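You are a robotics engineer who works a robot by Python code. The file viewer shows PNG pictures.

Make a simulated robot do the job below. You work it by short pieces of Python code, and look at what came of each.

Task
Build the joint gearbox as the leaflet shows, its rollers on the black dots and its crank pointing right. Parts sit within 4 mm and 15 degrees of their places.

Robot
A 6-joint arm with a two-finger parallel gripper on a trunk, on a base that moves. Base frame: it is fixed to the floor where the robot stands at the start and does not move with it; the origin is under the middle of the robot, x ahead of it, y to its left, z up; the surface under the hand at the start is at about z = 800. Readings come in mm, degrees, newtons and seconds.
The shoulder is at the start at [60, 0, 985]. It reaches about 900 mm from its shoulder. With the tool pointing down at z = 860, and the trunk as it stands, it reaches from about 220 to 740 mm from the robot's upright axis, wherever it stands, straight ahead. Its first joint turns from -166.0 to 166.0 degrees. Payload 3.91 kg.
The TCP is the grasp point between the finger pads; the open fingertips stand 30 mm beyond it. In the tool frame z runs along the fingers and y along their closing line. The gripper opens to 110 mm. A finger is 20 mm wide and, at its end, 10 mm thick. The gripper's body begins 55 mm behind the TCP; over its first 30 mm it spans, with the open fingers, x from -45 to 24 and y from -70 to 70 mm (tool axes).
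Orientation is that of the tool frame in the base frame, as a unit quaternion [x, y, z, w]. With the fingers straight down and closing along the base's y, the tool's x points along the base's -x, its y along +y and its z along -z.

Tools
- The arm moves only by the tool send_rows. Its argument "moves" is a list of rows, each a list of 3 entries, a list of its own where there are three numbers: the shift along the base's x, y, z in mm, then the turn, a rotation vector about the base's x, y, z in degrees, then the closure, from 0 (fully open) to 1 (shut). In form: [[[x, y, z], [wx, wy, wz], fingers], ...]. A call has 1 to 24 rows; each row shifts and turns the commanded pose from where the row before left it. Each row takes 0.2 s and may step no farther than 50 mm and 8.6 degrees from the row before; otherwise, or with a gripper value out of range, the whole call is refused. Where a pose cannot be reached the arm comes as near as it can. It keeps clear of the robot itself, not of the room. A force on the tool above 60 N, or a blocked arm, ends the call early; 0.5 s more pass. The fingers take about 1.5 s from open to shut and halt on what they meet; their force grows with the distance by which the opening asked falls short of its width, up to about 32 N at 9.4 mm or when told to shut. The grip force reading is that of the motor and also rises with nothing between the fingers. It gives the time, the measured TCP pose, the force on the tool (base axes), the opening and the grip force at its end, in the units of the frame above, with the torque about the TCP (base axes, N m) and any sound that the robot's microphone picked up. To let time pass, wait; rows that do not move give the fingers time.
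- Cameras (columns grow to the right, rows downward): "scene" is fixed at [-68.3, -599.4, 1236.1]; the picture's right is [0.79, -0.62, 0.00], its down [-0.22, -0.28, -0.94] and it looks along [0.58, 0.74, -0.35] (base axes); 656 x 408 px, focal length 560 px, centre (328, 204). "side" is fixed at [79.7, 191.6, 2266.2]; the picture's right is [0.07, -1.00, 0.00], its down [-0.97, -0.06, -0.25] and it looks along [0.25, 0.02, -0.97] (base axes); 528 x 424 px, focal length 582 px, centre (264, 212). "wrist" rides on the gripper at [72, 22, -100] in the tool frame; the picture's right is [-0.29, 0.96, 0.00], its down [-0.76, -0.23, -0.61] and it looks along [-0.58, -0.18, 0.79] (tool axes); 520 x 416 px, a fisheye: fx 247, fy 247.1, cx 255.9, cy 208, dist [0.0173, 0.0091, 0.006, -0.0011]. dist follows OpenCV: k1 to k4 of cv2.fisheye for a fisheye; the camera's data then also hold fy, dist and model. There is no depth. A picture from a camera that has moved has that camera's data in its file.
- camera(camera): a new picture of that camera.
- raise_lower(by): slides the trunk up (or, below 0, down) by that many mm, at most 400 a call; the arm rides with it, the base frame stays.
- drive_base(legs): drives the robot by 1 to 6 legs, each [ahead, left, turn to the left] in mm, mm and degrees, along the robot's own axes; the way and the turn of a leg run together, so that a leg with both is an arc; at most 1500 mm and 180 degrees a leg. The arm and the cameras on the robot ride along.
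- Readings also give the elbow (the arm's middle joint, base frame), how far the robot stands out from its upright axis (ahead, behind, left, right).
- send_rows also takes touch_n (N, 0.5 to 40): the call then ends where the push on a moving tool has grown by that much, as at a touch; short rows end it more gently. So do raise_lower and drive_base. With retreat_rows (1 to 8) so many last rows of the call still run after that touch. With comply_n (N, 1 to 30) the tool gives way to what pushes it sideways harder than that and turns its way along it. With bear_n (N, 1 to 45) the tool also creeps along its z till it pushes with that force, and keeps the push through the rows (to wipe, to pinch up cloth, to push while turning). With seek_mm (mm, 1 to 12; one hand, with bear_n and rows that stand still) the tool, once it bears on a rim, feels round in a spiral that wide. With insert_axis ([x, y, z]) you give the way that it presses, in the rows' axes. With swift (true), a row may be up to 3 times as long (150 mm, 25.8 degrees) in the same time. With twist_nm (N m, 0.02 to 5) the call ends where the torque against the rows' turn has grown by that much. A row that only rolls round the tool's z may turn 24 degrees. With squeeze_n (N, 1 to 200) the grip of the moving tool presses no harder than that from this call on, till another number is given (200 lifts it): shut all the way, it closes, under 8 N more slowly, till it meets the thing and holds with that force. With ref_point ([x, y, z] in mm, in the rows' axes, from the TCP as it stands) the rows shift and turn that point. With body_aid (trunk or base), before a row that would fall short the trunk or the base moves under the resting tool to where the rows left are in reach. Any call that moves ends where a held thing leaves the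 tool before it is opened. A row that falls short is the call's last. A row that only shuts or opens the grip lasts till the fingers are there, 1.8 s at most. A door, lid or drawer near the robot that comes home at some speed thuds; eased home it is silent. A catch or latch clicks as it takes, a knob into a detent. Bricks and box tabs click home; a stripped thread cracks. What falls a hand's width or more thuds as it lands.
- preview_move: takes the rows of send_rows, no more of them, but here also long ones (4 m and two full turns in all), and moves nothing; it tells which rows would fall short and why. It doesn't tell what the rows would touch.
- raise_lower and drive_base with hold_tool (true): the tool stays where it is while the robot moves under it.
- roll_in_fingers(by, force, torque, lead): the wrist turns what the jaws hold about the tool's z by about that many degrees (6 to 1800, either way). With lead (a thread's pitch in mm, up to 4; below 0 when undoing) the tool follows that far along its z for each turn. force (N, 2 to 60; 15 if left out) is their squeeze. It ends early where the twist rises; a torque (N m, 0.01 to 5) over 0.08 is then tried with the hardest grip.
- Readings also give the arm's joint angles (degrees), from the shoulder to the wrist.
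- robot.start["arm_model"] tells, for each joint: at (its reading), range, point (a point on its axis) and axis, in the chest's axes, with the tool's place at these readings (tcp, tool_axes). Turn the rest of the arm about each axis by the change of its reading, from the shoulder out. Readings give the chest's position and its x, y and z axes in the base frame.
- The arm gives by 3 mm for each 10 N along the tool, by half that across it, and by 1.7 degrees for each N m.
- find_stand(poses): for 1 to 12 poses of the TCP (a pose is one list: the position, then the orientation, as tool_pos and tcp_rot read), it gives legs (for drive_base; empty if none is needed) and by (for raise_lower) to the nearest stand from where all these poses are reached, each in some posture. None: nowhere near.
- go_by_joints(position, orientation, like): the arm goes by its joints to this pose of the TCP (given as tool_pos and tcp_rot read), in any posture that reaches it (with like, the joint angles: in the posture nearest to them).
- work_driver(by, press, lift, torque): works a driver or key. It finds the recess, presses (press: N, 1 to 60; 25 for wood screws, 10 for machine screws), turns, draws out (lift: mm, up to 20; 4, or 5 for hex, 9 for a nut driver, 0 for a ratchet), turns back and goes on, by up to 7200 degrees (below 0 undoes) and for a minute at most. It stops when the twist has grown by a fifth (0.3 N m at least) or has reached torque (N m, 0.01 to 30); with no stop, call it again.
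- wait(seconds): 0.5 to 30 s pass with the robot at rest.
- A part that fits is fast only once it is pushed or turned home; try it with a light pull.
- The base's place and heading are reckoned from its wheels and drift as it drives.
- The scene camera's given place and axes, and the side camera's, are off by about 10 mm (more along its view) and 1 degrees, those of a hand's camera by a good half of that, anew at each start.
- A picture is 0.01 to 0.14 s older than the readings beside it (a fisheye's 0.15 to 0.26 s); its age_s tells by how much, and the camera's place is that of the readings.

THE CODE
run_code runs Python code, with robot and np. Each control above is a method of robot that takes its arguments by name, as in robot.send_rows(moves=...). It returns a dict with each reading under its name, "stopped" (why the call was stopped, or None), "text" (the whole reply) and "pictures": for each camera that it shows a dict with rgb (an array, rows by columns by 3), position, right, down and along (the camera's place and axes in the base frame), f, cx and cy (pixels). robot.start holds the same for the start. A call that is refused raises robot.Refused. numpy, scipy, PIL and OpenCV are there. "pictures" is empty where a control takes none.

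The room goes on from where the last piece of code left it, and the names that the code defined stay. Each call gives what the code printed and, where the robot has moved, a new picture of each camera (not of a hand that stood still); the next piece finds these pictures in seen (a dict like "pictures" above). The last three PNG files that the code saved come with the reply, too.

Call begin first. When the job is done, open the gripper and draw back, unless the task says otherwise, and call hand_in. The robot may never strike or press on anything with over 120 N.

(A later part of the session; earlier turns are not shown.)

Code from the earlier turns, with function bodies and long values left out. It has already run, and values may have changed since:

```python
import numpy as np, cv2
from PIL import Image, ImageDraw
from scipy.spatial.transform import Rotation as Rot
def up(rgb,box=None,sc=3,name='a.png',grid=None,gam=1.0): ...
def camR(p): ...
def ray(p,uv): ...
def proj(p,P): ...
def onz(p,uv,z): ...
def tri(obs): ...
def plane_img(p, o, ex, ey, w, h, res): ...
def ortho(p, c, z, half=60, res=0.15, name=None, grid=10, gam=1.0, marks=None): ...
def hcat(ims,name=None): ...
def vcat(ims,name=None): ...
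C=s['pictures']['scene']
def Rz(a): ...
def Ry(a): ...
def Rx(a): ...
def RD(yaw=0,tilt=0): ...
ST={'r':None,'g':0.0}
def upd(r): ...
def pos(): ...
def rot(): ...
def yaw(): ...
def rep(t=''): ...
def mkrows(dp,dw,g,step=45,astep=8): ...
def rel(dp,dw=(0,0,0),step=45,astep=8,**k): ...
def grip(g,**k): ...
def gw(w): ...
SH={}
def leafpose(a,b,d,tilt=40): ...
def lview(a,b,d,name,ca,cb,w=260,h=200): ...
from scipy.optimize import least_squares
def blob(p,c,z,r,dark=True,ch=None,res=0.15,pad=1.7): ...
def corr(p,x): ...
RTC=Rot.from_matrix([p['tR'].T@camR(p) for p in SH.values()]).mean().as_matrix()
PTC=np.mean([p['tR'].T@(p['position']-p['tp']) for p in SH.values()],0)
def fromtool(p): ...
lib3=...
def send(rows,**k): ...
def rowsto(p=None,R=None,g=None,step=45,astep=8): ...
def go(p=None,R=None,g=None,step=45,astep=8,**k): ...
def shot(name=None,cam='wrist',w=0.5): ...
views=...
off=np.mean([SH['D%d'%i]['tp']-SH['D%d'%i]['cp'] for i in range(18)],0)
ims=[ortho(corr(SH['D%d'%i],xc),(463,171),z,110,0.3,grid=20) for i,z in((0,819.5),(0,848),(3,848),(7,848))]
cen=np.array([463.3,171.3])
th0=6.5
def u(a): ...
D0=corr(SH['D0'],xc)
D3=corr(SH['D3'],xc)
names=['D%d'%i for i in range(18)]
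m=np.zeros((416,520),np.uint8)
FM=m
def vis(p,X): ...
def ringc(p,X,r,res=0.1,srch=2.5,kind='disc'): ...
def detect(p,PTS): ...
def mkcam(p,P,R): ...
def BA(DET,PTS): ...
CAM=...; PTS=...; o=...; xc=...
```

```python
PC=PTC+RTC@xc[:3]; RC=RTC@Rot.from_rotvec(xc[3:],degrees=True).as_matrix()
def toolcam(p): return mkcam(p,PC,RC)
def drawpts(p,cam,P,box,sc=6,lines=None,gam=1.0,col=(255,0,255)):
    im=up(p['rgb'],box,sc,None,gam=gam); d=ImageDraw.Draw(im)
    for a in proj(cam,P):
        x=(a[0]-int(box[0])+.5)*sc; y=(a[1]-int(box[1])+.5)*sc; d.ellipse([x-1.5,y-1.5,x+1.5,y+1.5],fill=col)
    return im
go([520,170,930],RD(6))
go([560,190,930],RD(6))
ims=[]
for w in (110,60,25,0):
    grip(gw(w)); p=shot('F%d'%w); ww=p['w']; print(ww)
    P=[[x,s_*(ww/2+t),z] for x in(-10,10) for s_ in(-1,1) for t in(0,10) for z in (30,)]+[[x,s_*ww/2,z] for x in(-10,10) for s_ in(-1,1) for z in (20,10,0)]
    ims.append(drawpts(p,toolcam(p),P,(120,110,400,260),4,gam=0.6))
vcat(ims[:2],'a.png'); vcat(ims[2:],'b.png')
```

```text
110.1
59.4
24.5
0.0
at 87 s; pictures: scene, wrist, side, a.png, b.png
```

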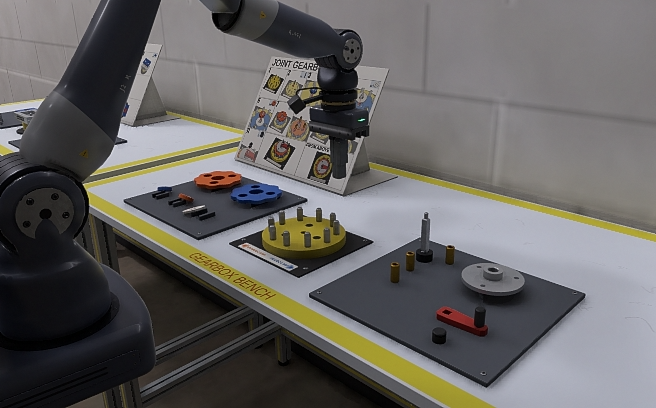

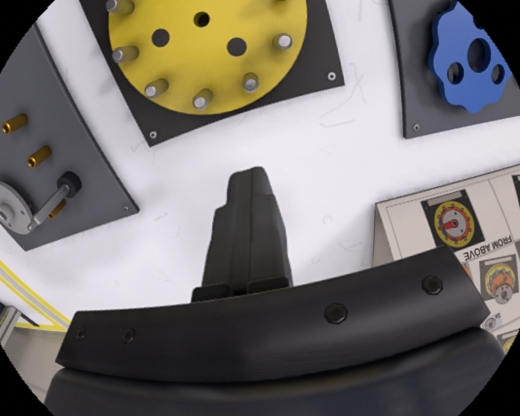

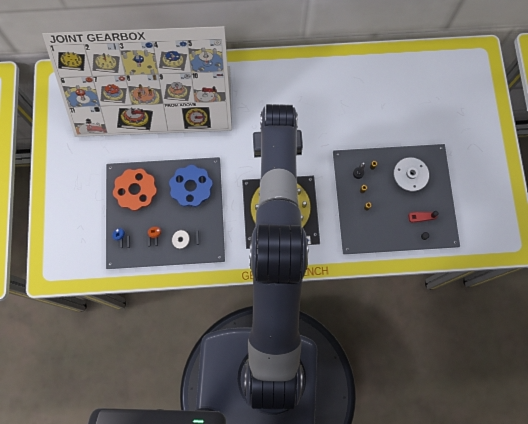

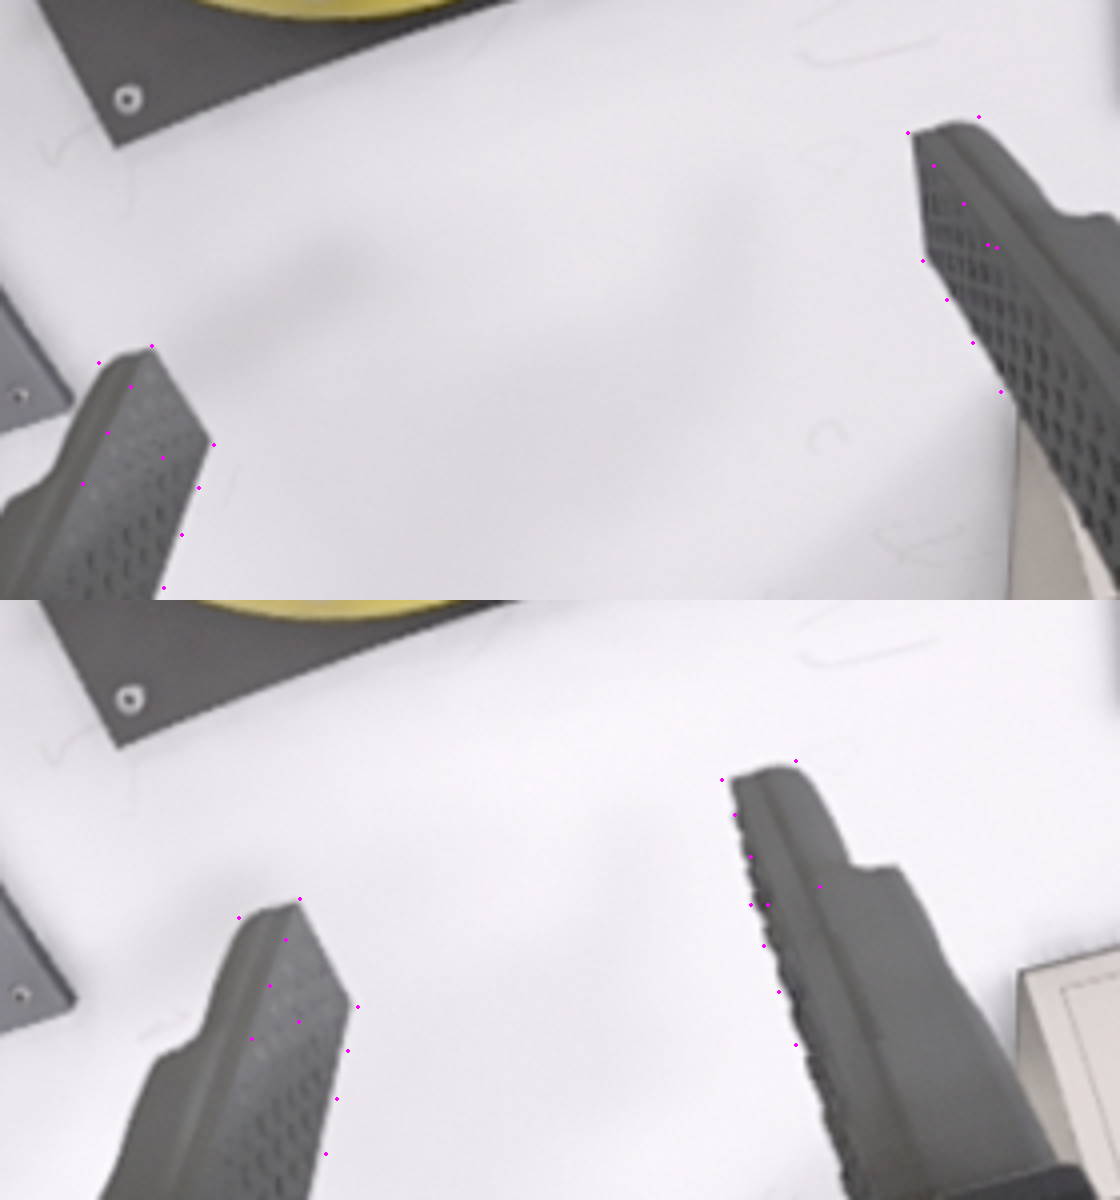

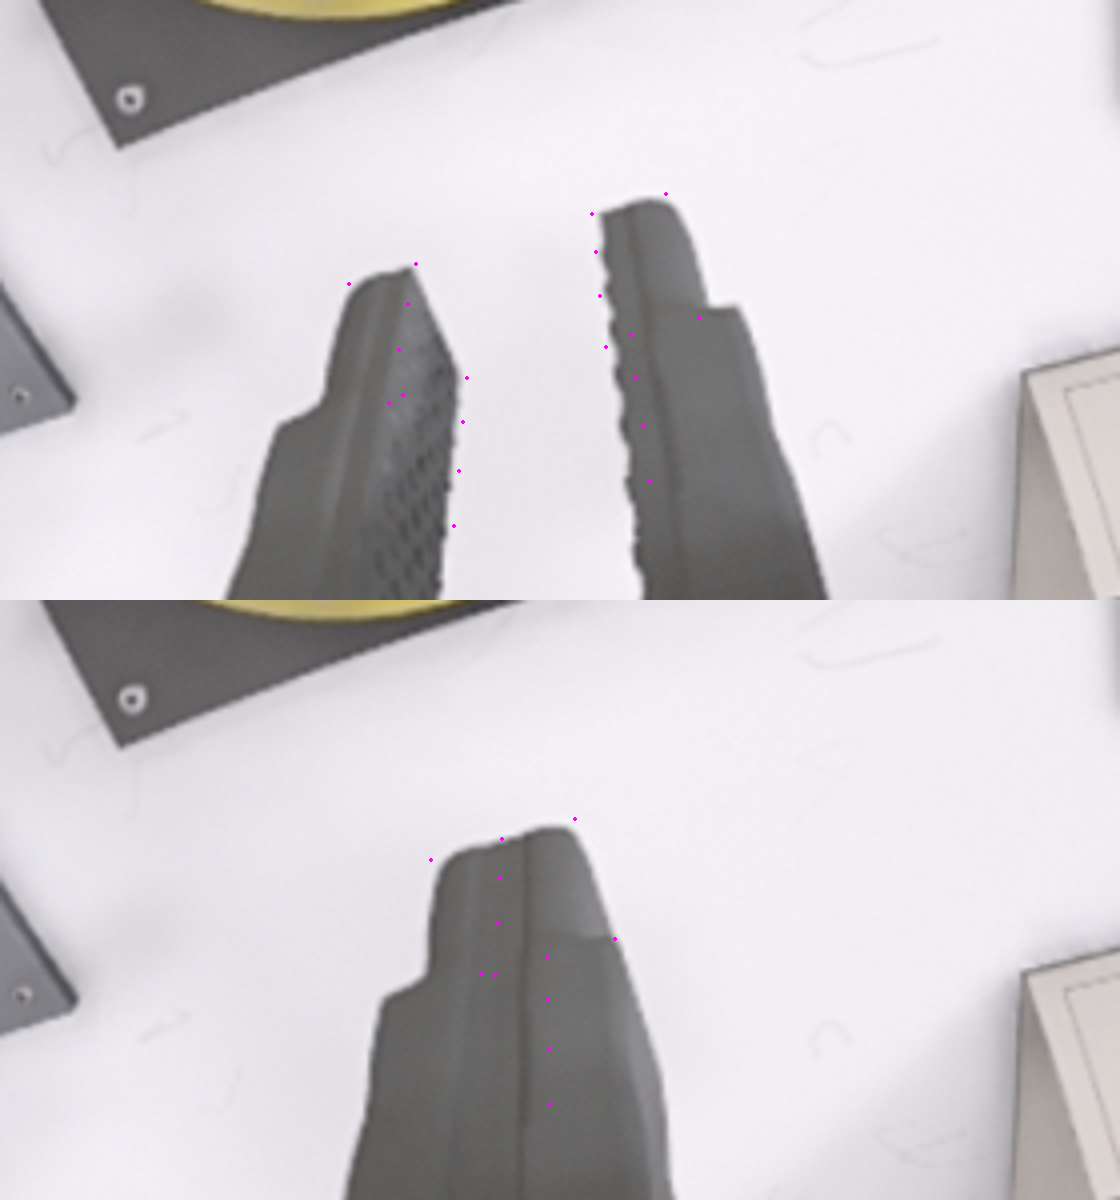

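```python
def best(p,usecmd=True):
    Rt=camR(p)@RTC.T
    est=[p['tp'],p['position']-Rt@PTC]+([p['cp']] if usecmd and 'cp' in p else [])
    P=np.mean(est,0)
    q=mkcam(p,P+Rt@PC,Rt@RC); q['P']=P; q['R']=Rt; return q
def look(name,P=None,R=None,usecmd=True):
    if P is not None: go(P,R)
    q=best(shot(name),usecmd); V[name]=q; return q
V={}
grip(0)
go([480,350,940],RD(6))
look('t0',[385,490,890],RD(6))
look('t1',[385,570,880],RD(6))
look('t2',[375,560,880],RD(96))
look('t3',[375,470,880],RD(96))
look('t4',[375,450,880],RD(-70))
look('t5',[375,540,880],RD(-70))
ims=[ortho(V['t%d'%i],(370,495),815,120,0.4,grid=20,gam=0.75) for i in range(6)]
vcat([hcat(ims[:3]),hcat(ims[3:])],'a.png')
up(C['rgb'],(130,160,300,240),9,'b.png',gam=0.7)
```

```text
at 105 s; pictures: scene, wrist, side, a.png, b.png
```

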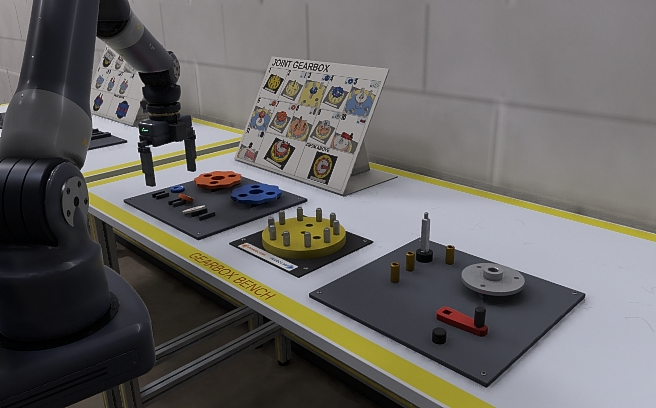

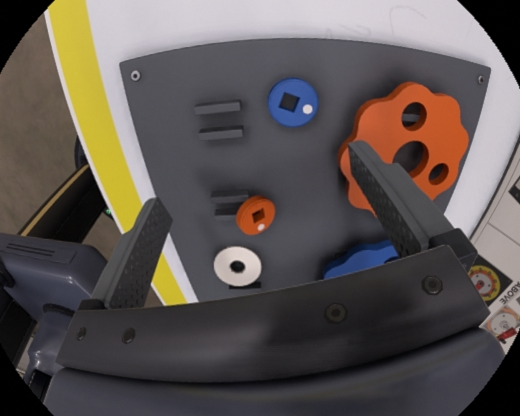

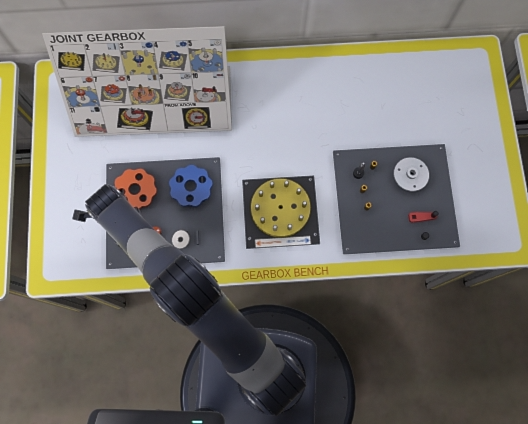

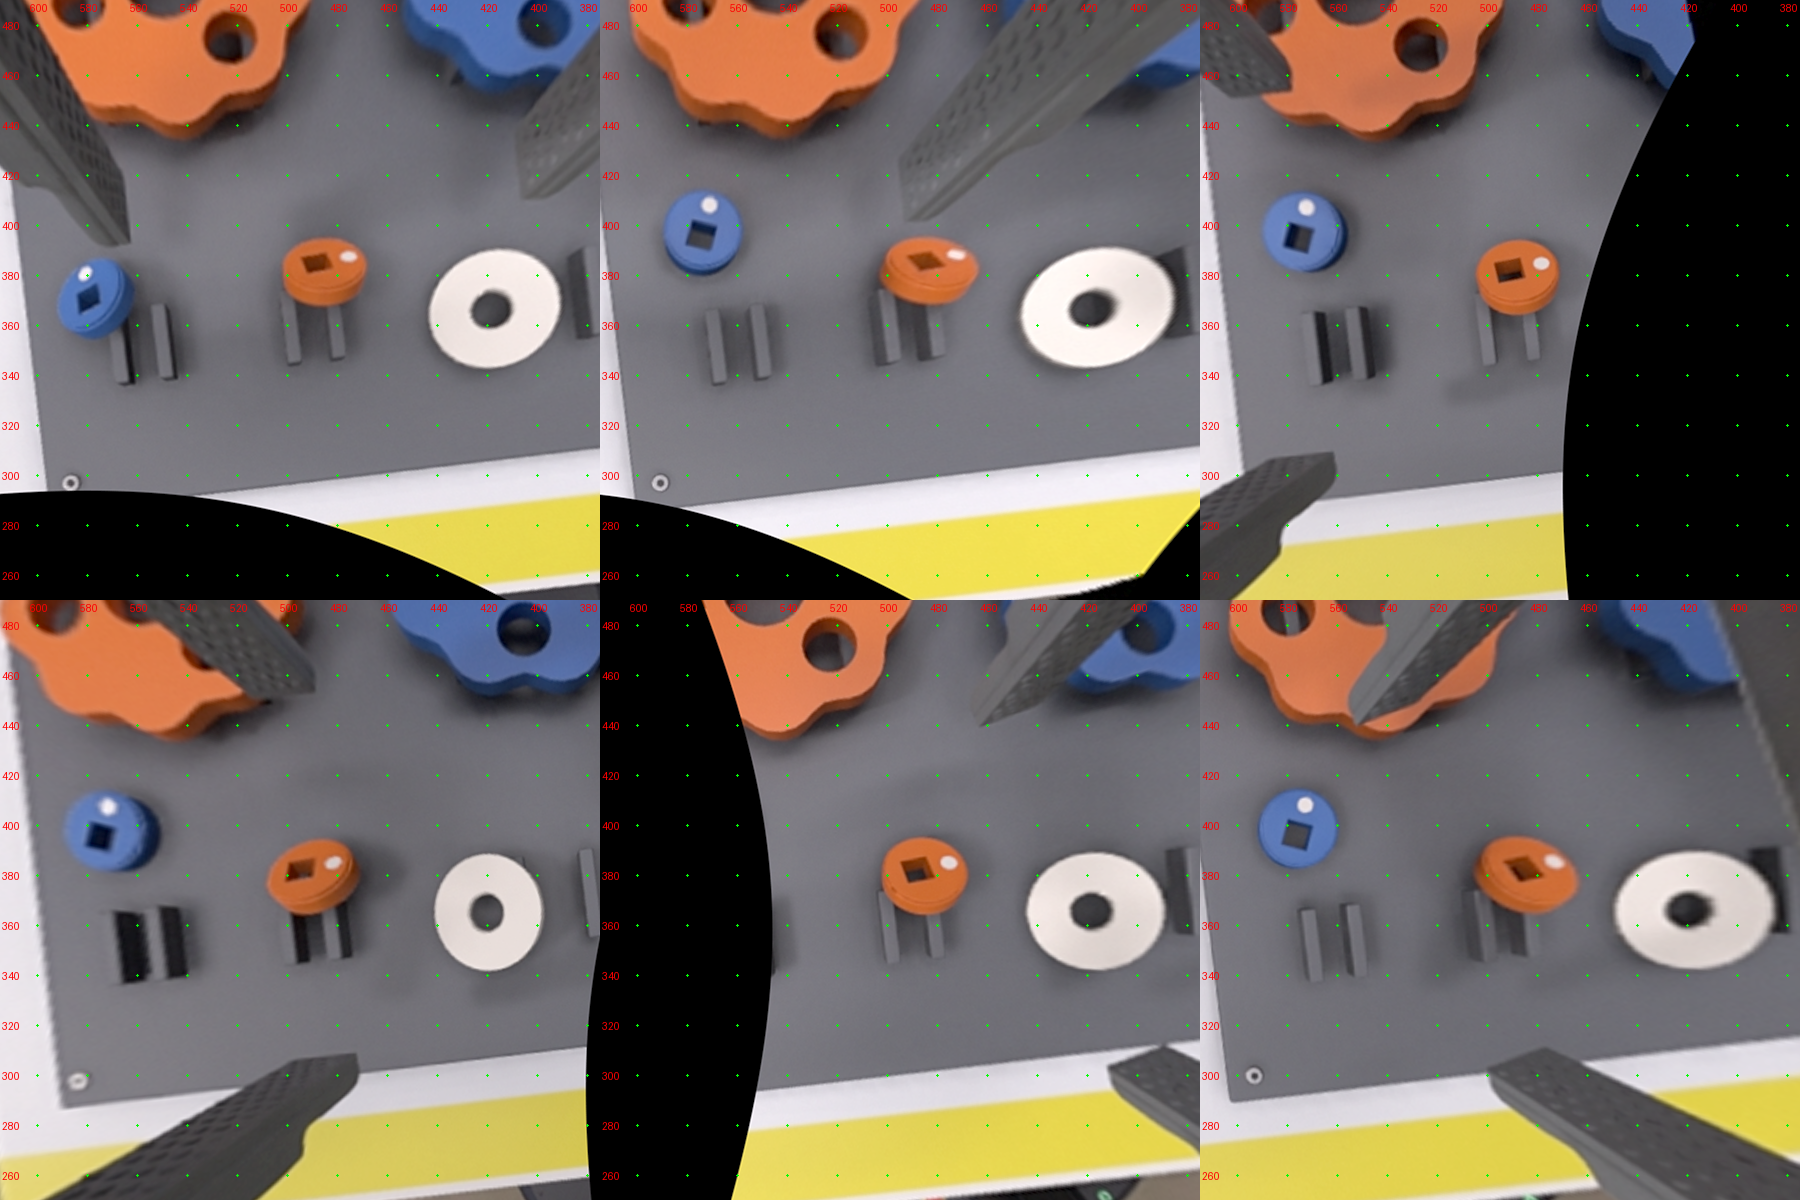

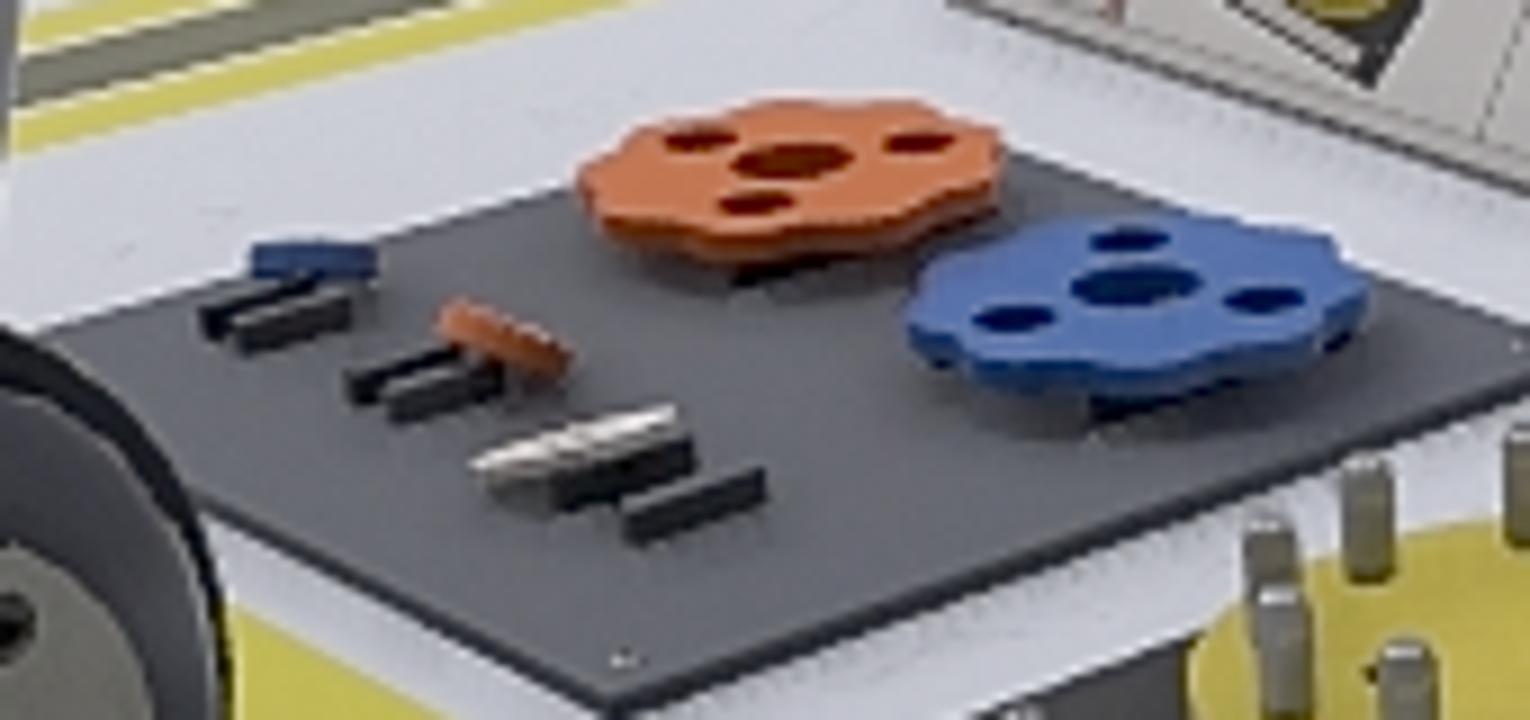

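```python
go([400,540,900],RD(6))
look('d0',[490,550,900],RD(6))
look('d1',[500,410,900],RD(6))
look('d2',[500,420,900],RD(80))
go([500,400,960],RD(6)); go([480,-30,970],RD(6))
look('r0',[520,-30,950],RD(6))
look('r1',[590,-20,950],RD(6))
look('r2',[560,-40,950],RD(-84))
look('r3',[560,-90,950],RD(60))
ims=[ortho(V['r%d'%i],(560,-40),815,100,0.3,grid=20,gam=0.7) for i in range(4)]
vcat([hcat(ims[:2]),hcat(ims[2:])],'a.png')
up(C['rgb'],(370,195,550,355),7,'b.png',gam=0.7,grid=20)
```

```text
at 130 s; pictures: scene, wrist, side, a.png, b.png
```

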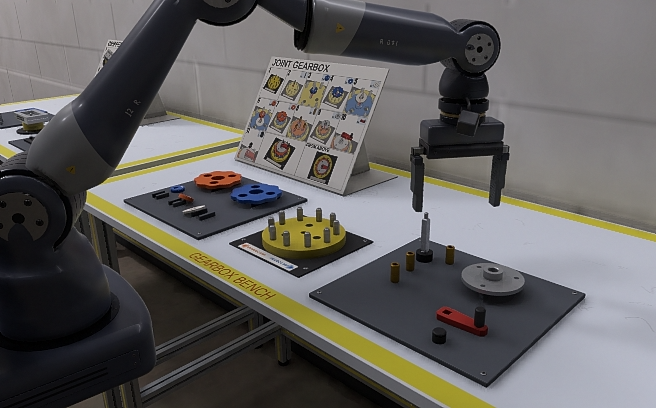

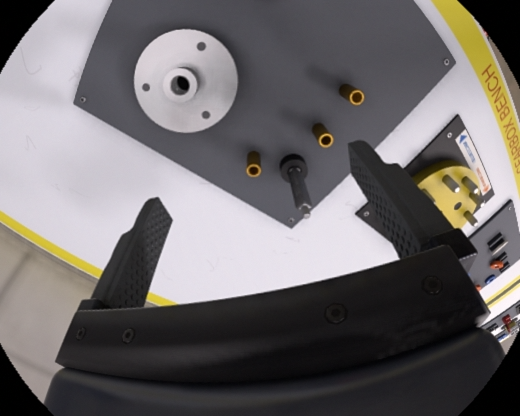

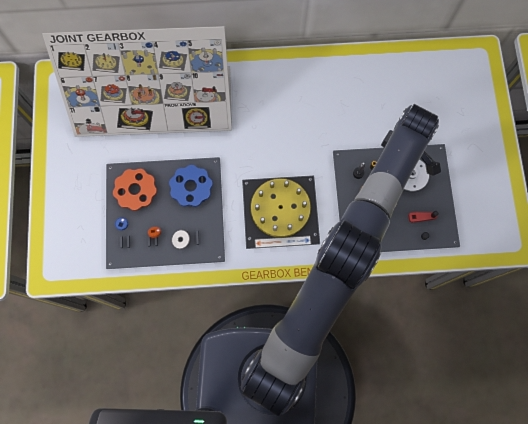

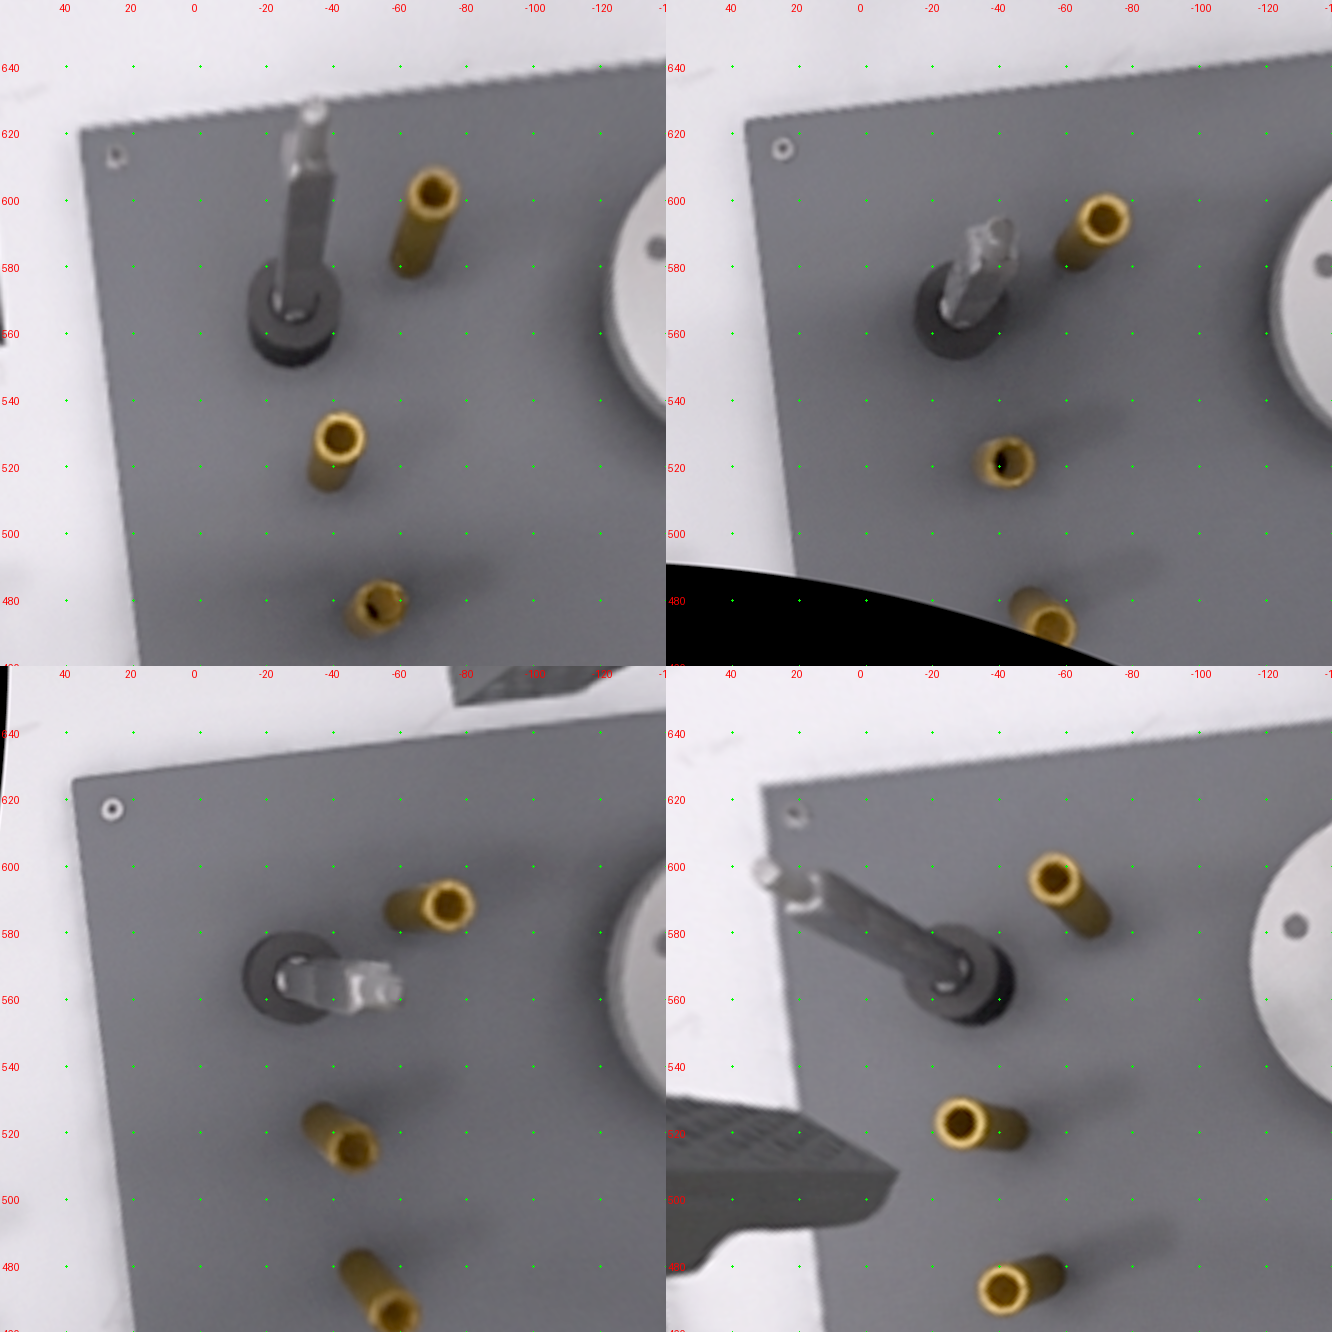

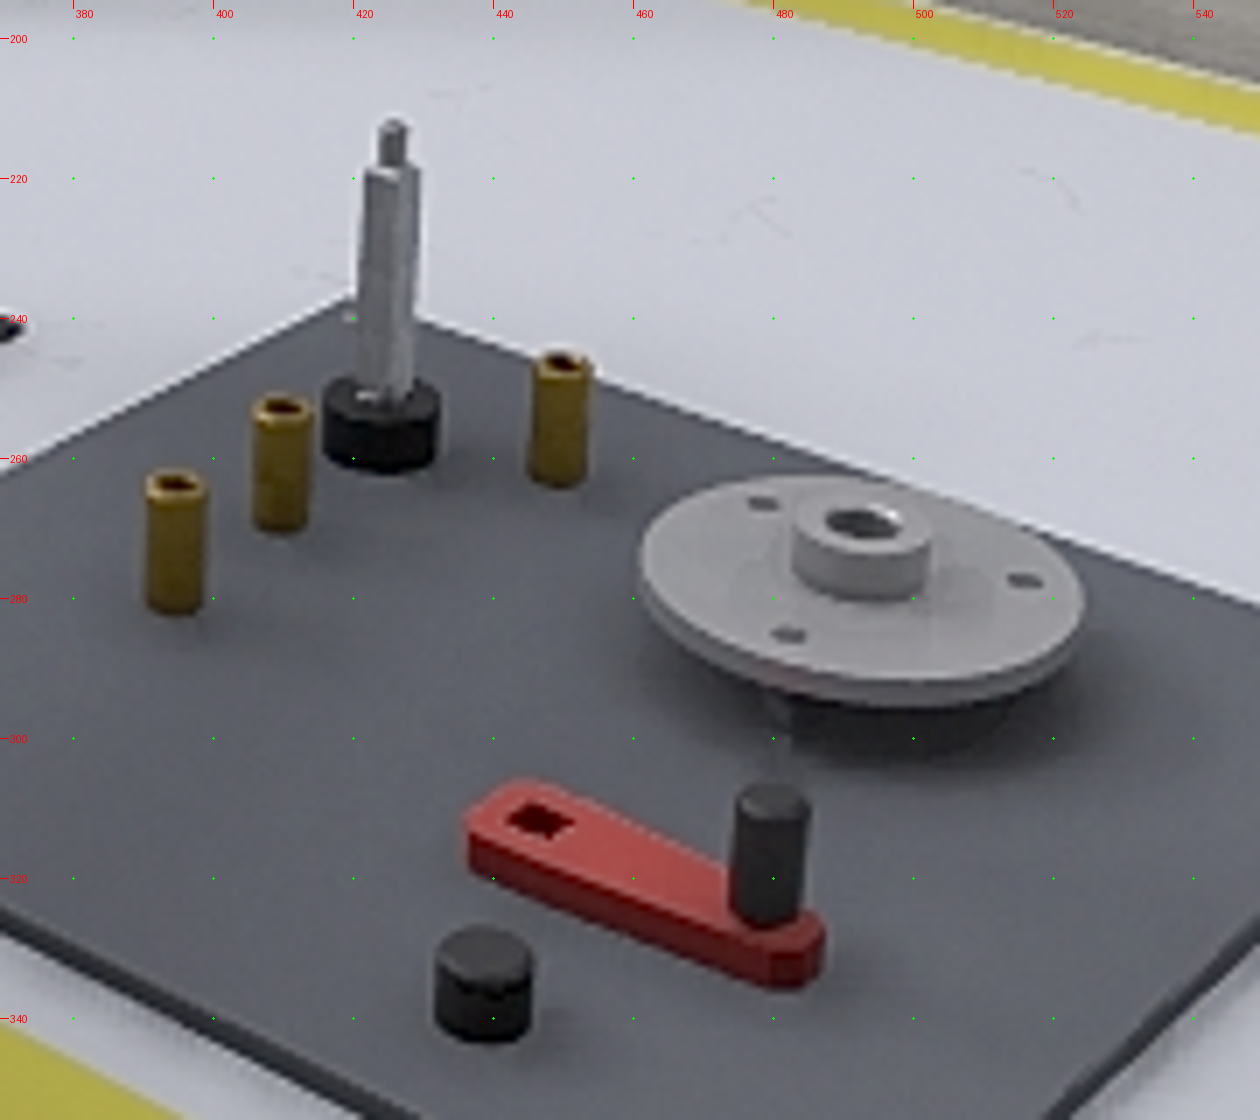

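```python
def triO(obs,z):
    return tri([(V[n],proj(V[n],[*xy,z])[0]) for n,xy in obs])
print('tip',triO([('r0',(626,-34.5)),('r1',(590.5,-41)),('r2',(562.7,-57.5)),('r3',(598,29.5))],815))
print('holder',triO([('r0',(569,-28.3)),('r1',(567,-29)),('r2',(566,-28.7)),('r3',(568.5,-25.5))],815))
print('screw',triO([('r0',(613.3,25.2)),('r1',(615.5,24.8)),('r2',(617.2,26.2)),('r3',(615.5,21))],815))
print('ro1',triO([('r0',(602,-70.3)),('r1',(594.5,-71.3)),('r2',(588.2,-74.6)),('r3',(596.3,-56.5))],815))
print('ro2',triO([('r0',(529,-42)),('r1',(521.5,-43.2)),('r2',(515.3,-46)),('r3',(522.8,-28.5))],815))
print('ro3',triO([('r0',(479,-55)),('r1',(471.5,-55.7)),('r2',(465.3,-58)),('r3',(473,-41.2))],815))
look('s0',[565,-28,935],RD(6))
look('s1',[545,-28,925],RD(6))
look('s2',[565,-28,935],RD(-84))
look('s3',[565,-28,935],RD(96))
ims=[ortho(V['s%d'%i],(565,-28),872,25,0.08,grid=5,gam=0.8) for i in range(4)]
vcat([hcat(ims[:2]),hcat(ims[2:])],'a.png')
```

```text
tip (array([566.8 , -28.11, 889.32]), [0.31, 0.44, 0.26, 0.28])
holder (array([566.43, -28.  , 819.76]), [0.02, 0.64, 0.59, 0.7])
screw (array([618.61,  26.07, 808.06]), [0.44, 0.38, 0.09, 0.33])
ro1 (array([587.18, -64.69, 836.52]), [0.21, 0.06, 0.35, 0.28])
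ro2 (array([521.25, -39.2 , 836.18]), [0.25, 0.26, 0.5, 0.07])
ro3 (array([476.06, -50.57, 835.93]), [0.65, 0.23, 0.93, 0.09])
at 142 s; pictures: scene, wrist, side, a.png
```

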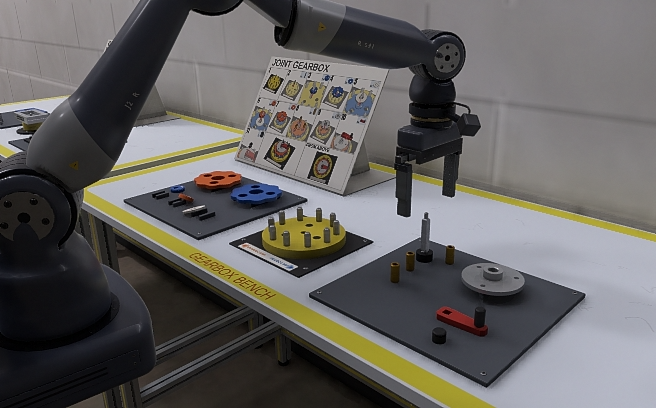

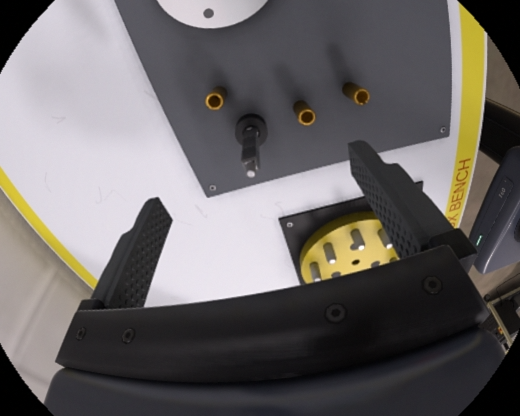

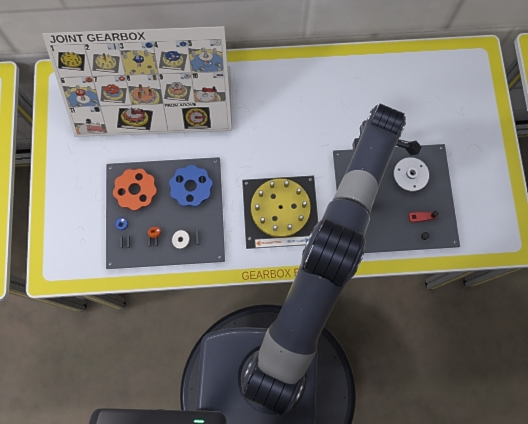

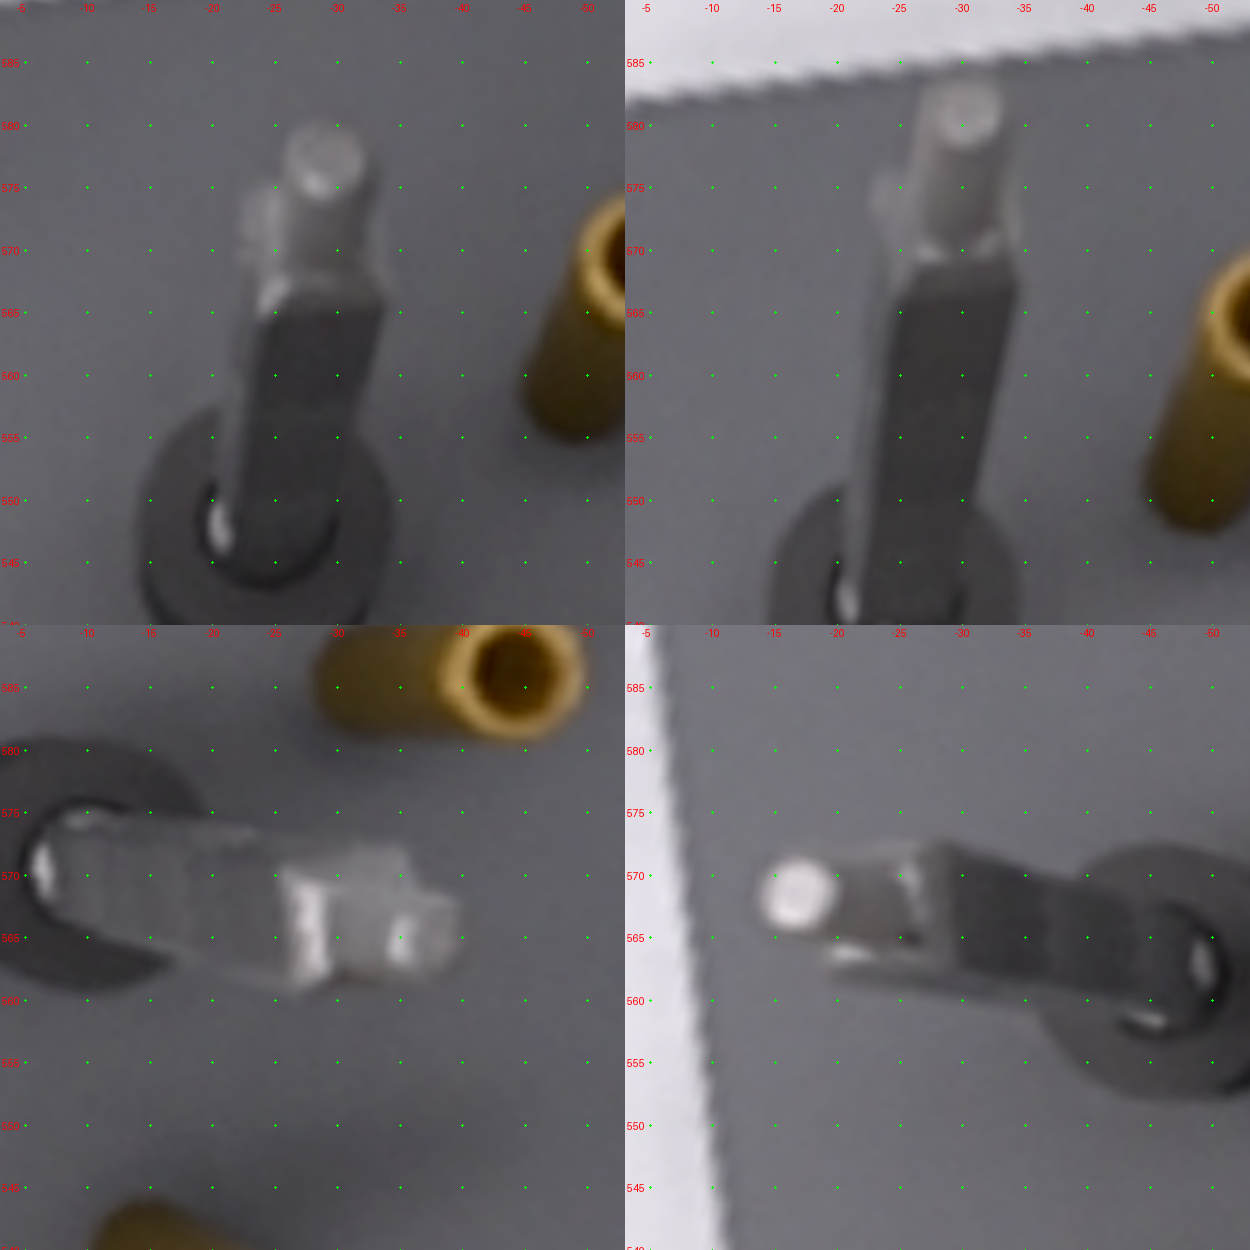

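```python
TH=6.7; CEN=np.array([462.95,171.05]); ZB=820.4
def circ(c,r,n=None,N=48):
    c=np.array(c,float); n=np.array([0,0,1.]) if n is None else np.array(n,float)/np.linalg.norm(n)
    a=np.cross(n,[0,1,0]); a/=np.linalg.norm(a); b=np.cross(n,a); t=np.linspace(0,2*np.pi,N,endpoint=False)
    return c+r*(np.cos(t)[:,None]*a+np.sin(t)[:,None]*b)
def sq(c,s_,ang,N=6):
    c=np.array(c,float); a=np.r_[u(ang),0]; b=np.r_[u(ang+90),0]; t=np.linspace(-1,1,N)[:,None]
    return np.vstack([c+s_/2*(a+t*b),c+s_/2*(-a+t*b),c+s_/2*(b+t*a),c+s_/2*(-b+t*a)])
def over(q,P,sc=7,pad=25,gam=0.8,name=None):
    a=proj(q,P); box=(max(0,a[:,0].min()-pad),max(0,a[:,1].min()-pad),min(520,a[:,0].max()+pad),min(416,a[:,1].max()+pad))
    im=drawpts(q,q,P,box,sc,gam=gam)
    if name: im.save(name)
    return im
go([566.6,-28,935],RD(TH),g=gw(34)); grip(gw(34))
go([566.6,-28,882],step=15,touch_n=5); rep()
q=look('s4'); print(q['P'])
P=np.vstack([circ([566.6,-28,820],13),sq([566.6,-28,877],10,TH),sq([566.6,-28,820],10,TH),circ([566.8,-28.1,889.3],2.8,N=16)])
over(q,P,8,35,name='a.png')
```

```text
t 148.0 pos [565.5 -26.7 881.6] yaw 7.3 lean [0.11 0.01] F [0.2, 0.9, 0.2] T [-0.01, 0.0, 0.03] w 33.7 ff 0.1 stop None []
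[565.91 -26.92 882.03]
at 149 s; pictures: scene, wrist, side, a.png
```

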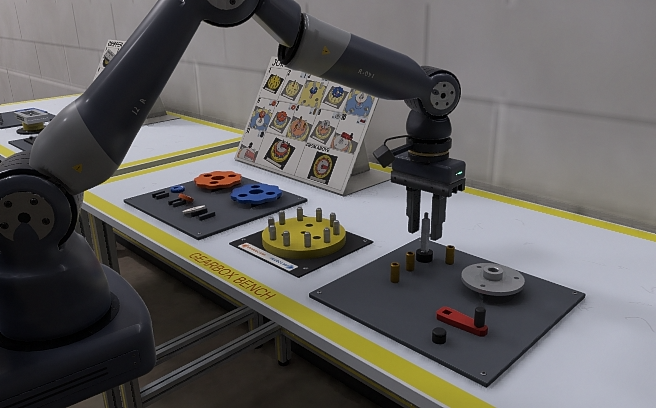

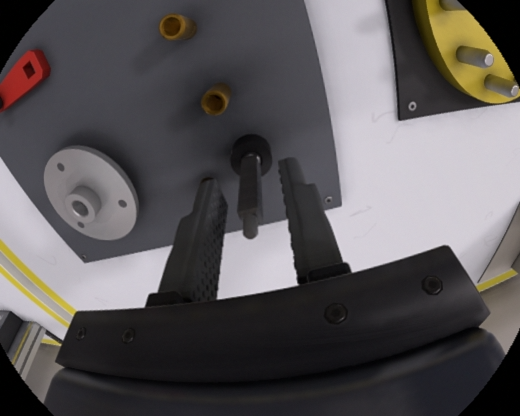

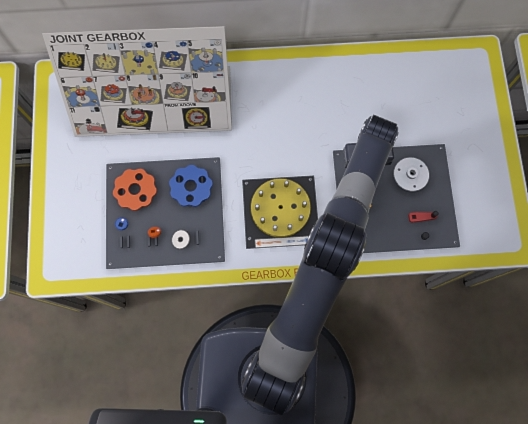

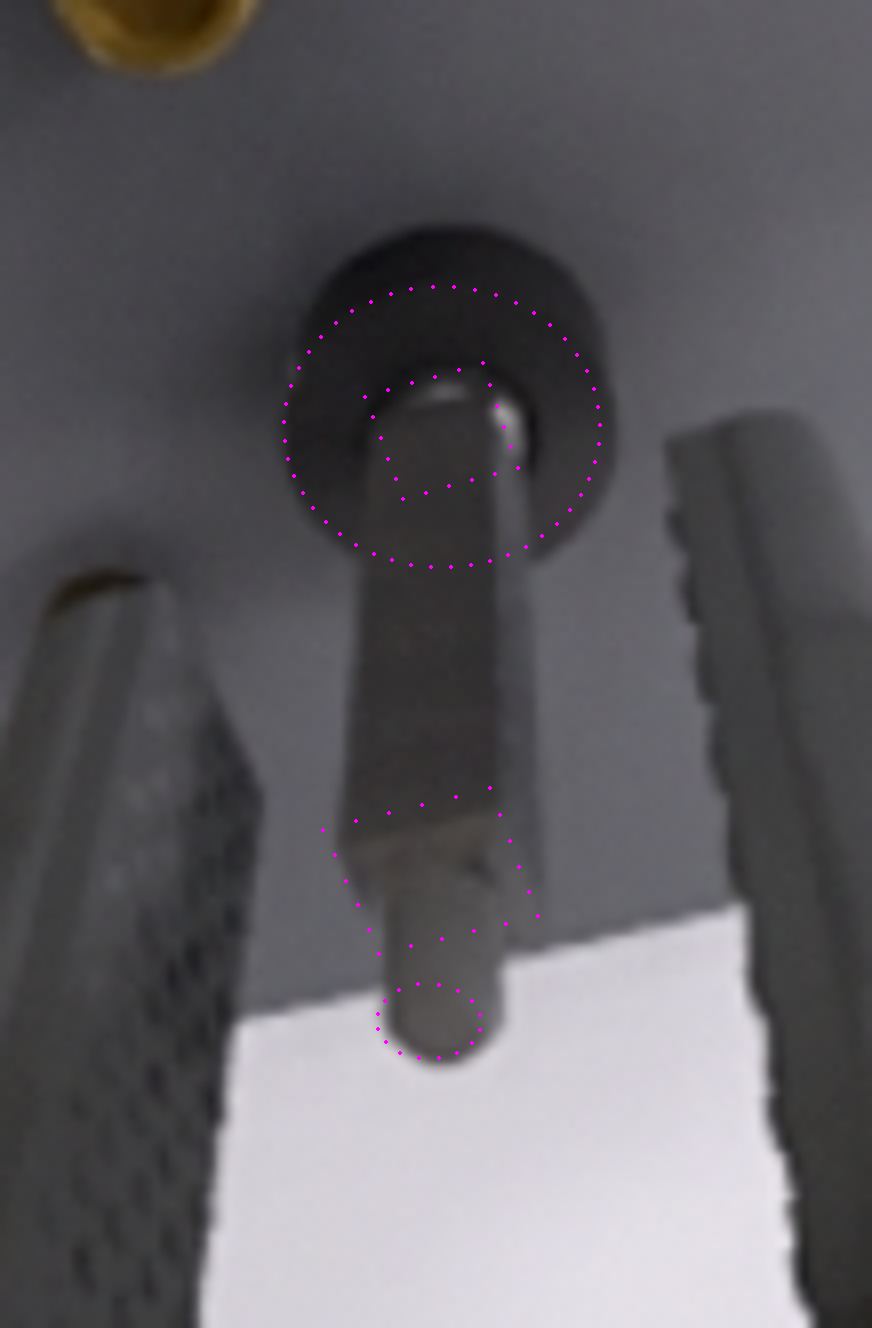

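```python
rel([1.2,-0.4,0])
grip(1,squeeze_n=25); rep()
q=look('s5'); im1=over(q,P,6,35)
rel([0,0,6],step=2,touch_n=8); rep()
rel([0,0,34],step=6,touch_n=8); rep()
q=look('s6'); im2=over(q,P+[0,0,40],6,35); hcat([im1,im2],'a.png')
```

```text
t 150.7 pos [567.  -29.  881.9] yaw 7.3 lean [ 0.36 -0.21] F [-0.1, 0.2, 0.8] T [0.01, -0.01, 0.0] w 9.5 ff 20.7 stop None []
 t 152.5 pos [568.2 -28.3 888.9] yaw 7.3 lean [0.32 0.37] F [-1.3, 1.3, -0.5] T [0.07, 0.06, -0.01] w 9.5 ff 20.6 stop None []
 t 154.4 pos [569.3 -30.2 922.5] yaw 7.3 lean [ 0.26 -0.44] F [-0.4, -0.2, -0.9] T [0.02, -0.02, 0.02] w 9.5 ff 20.0 stop None []
at 155 s; pictures: scene, wrist, side, a.png
```

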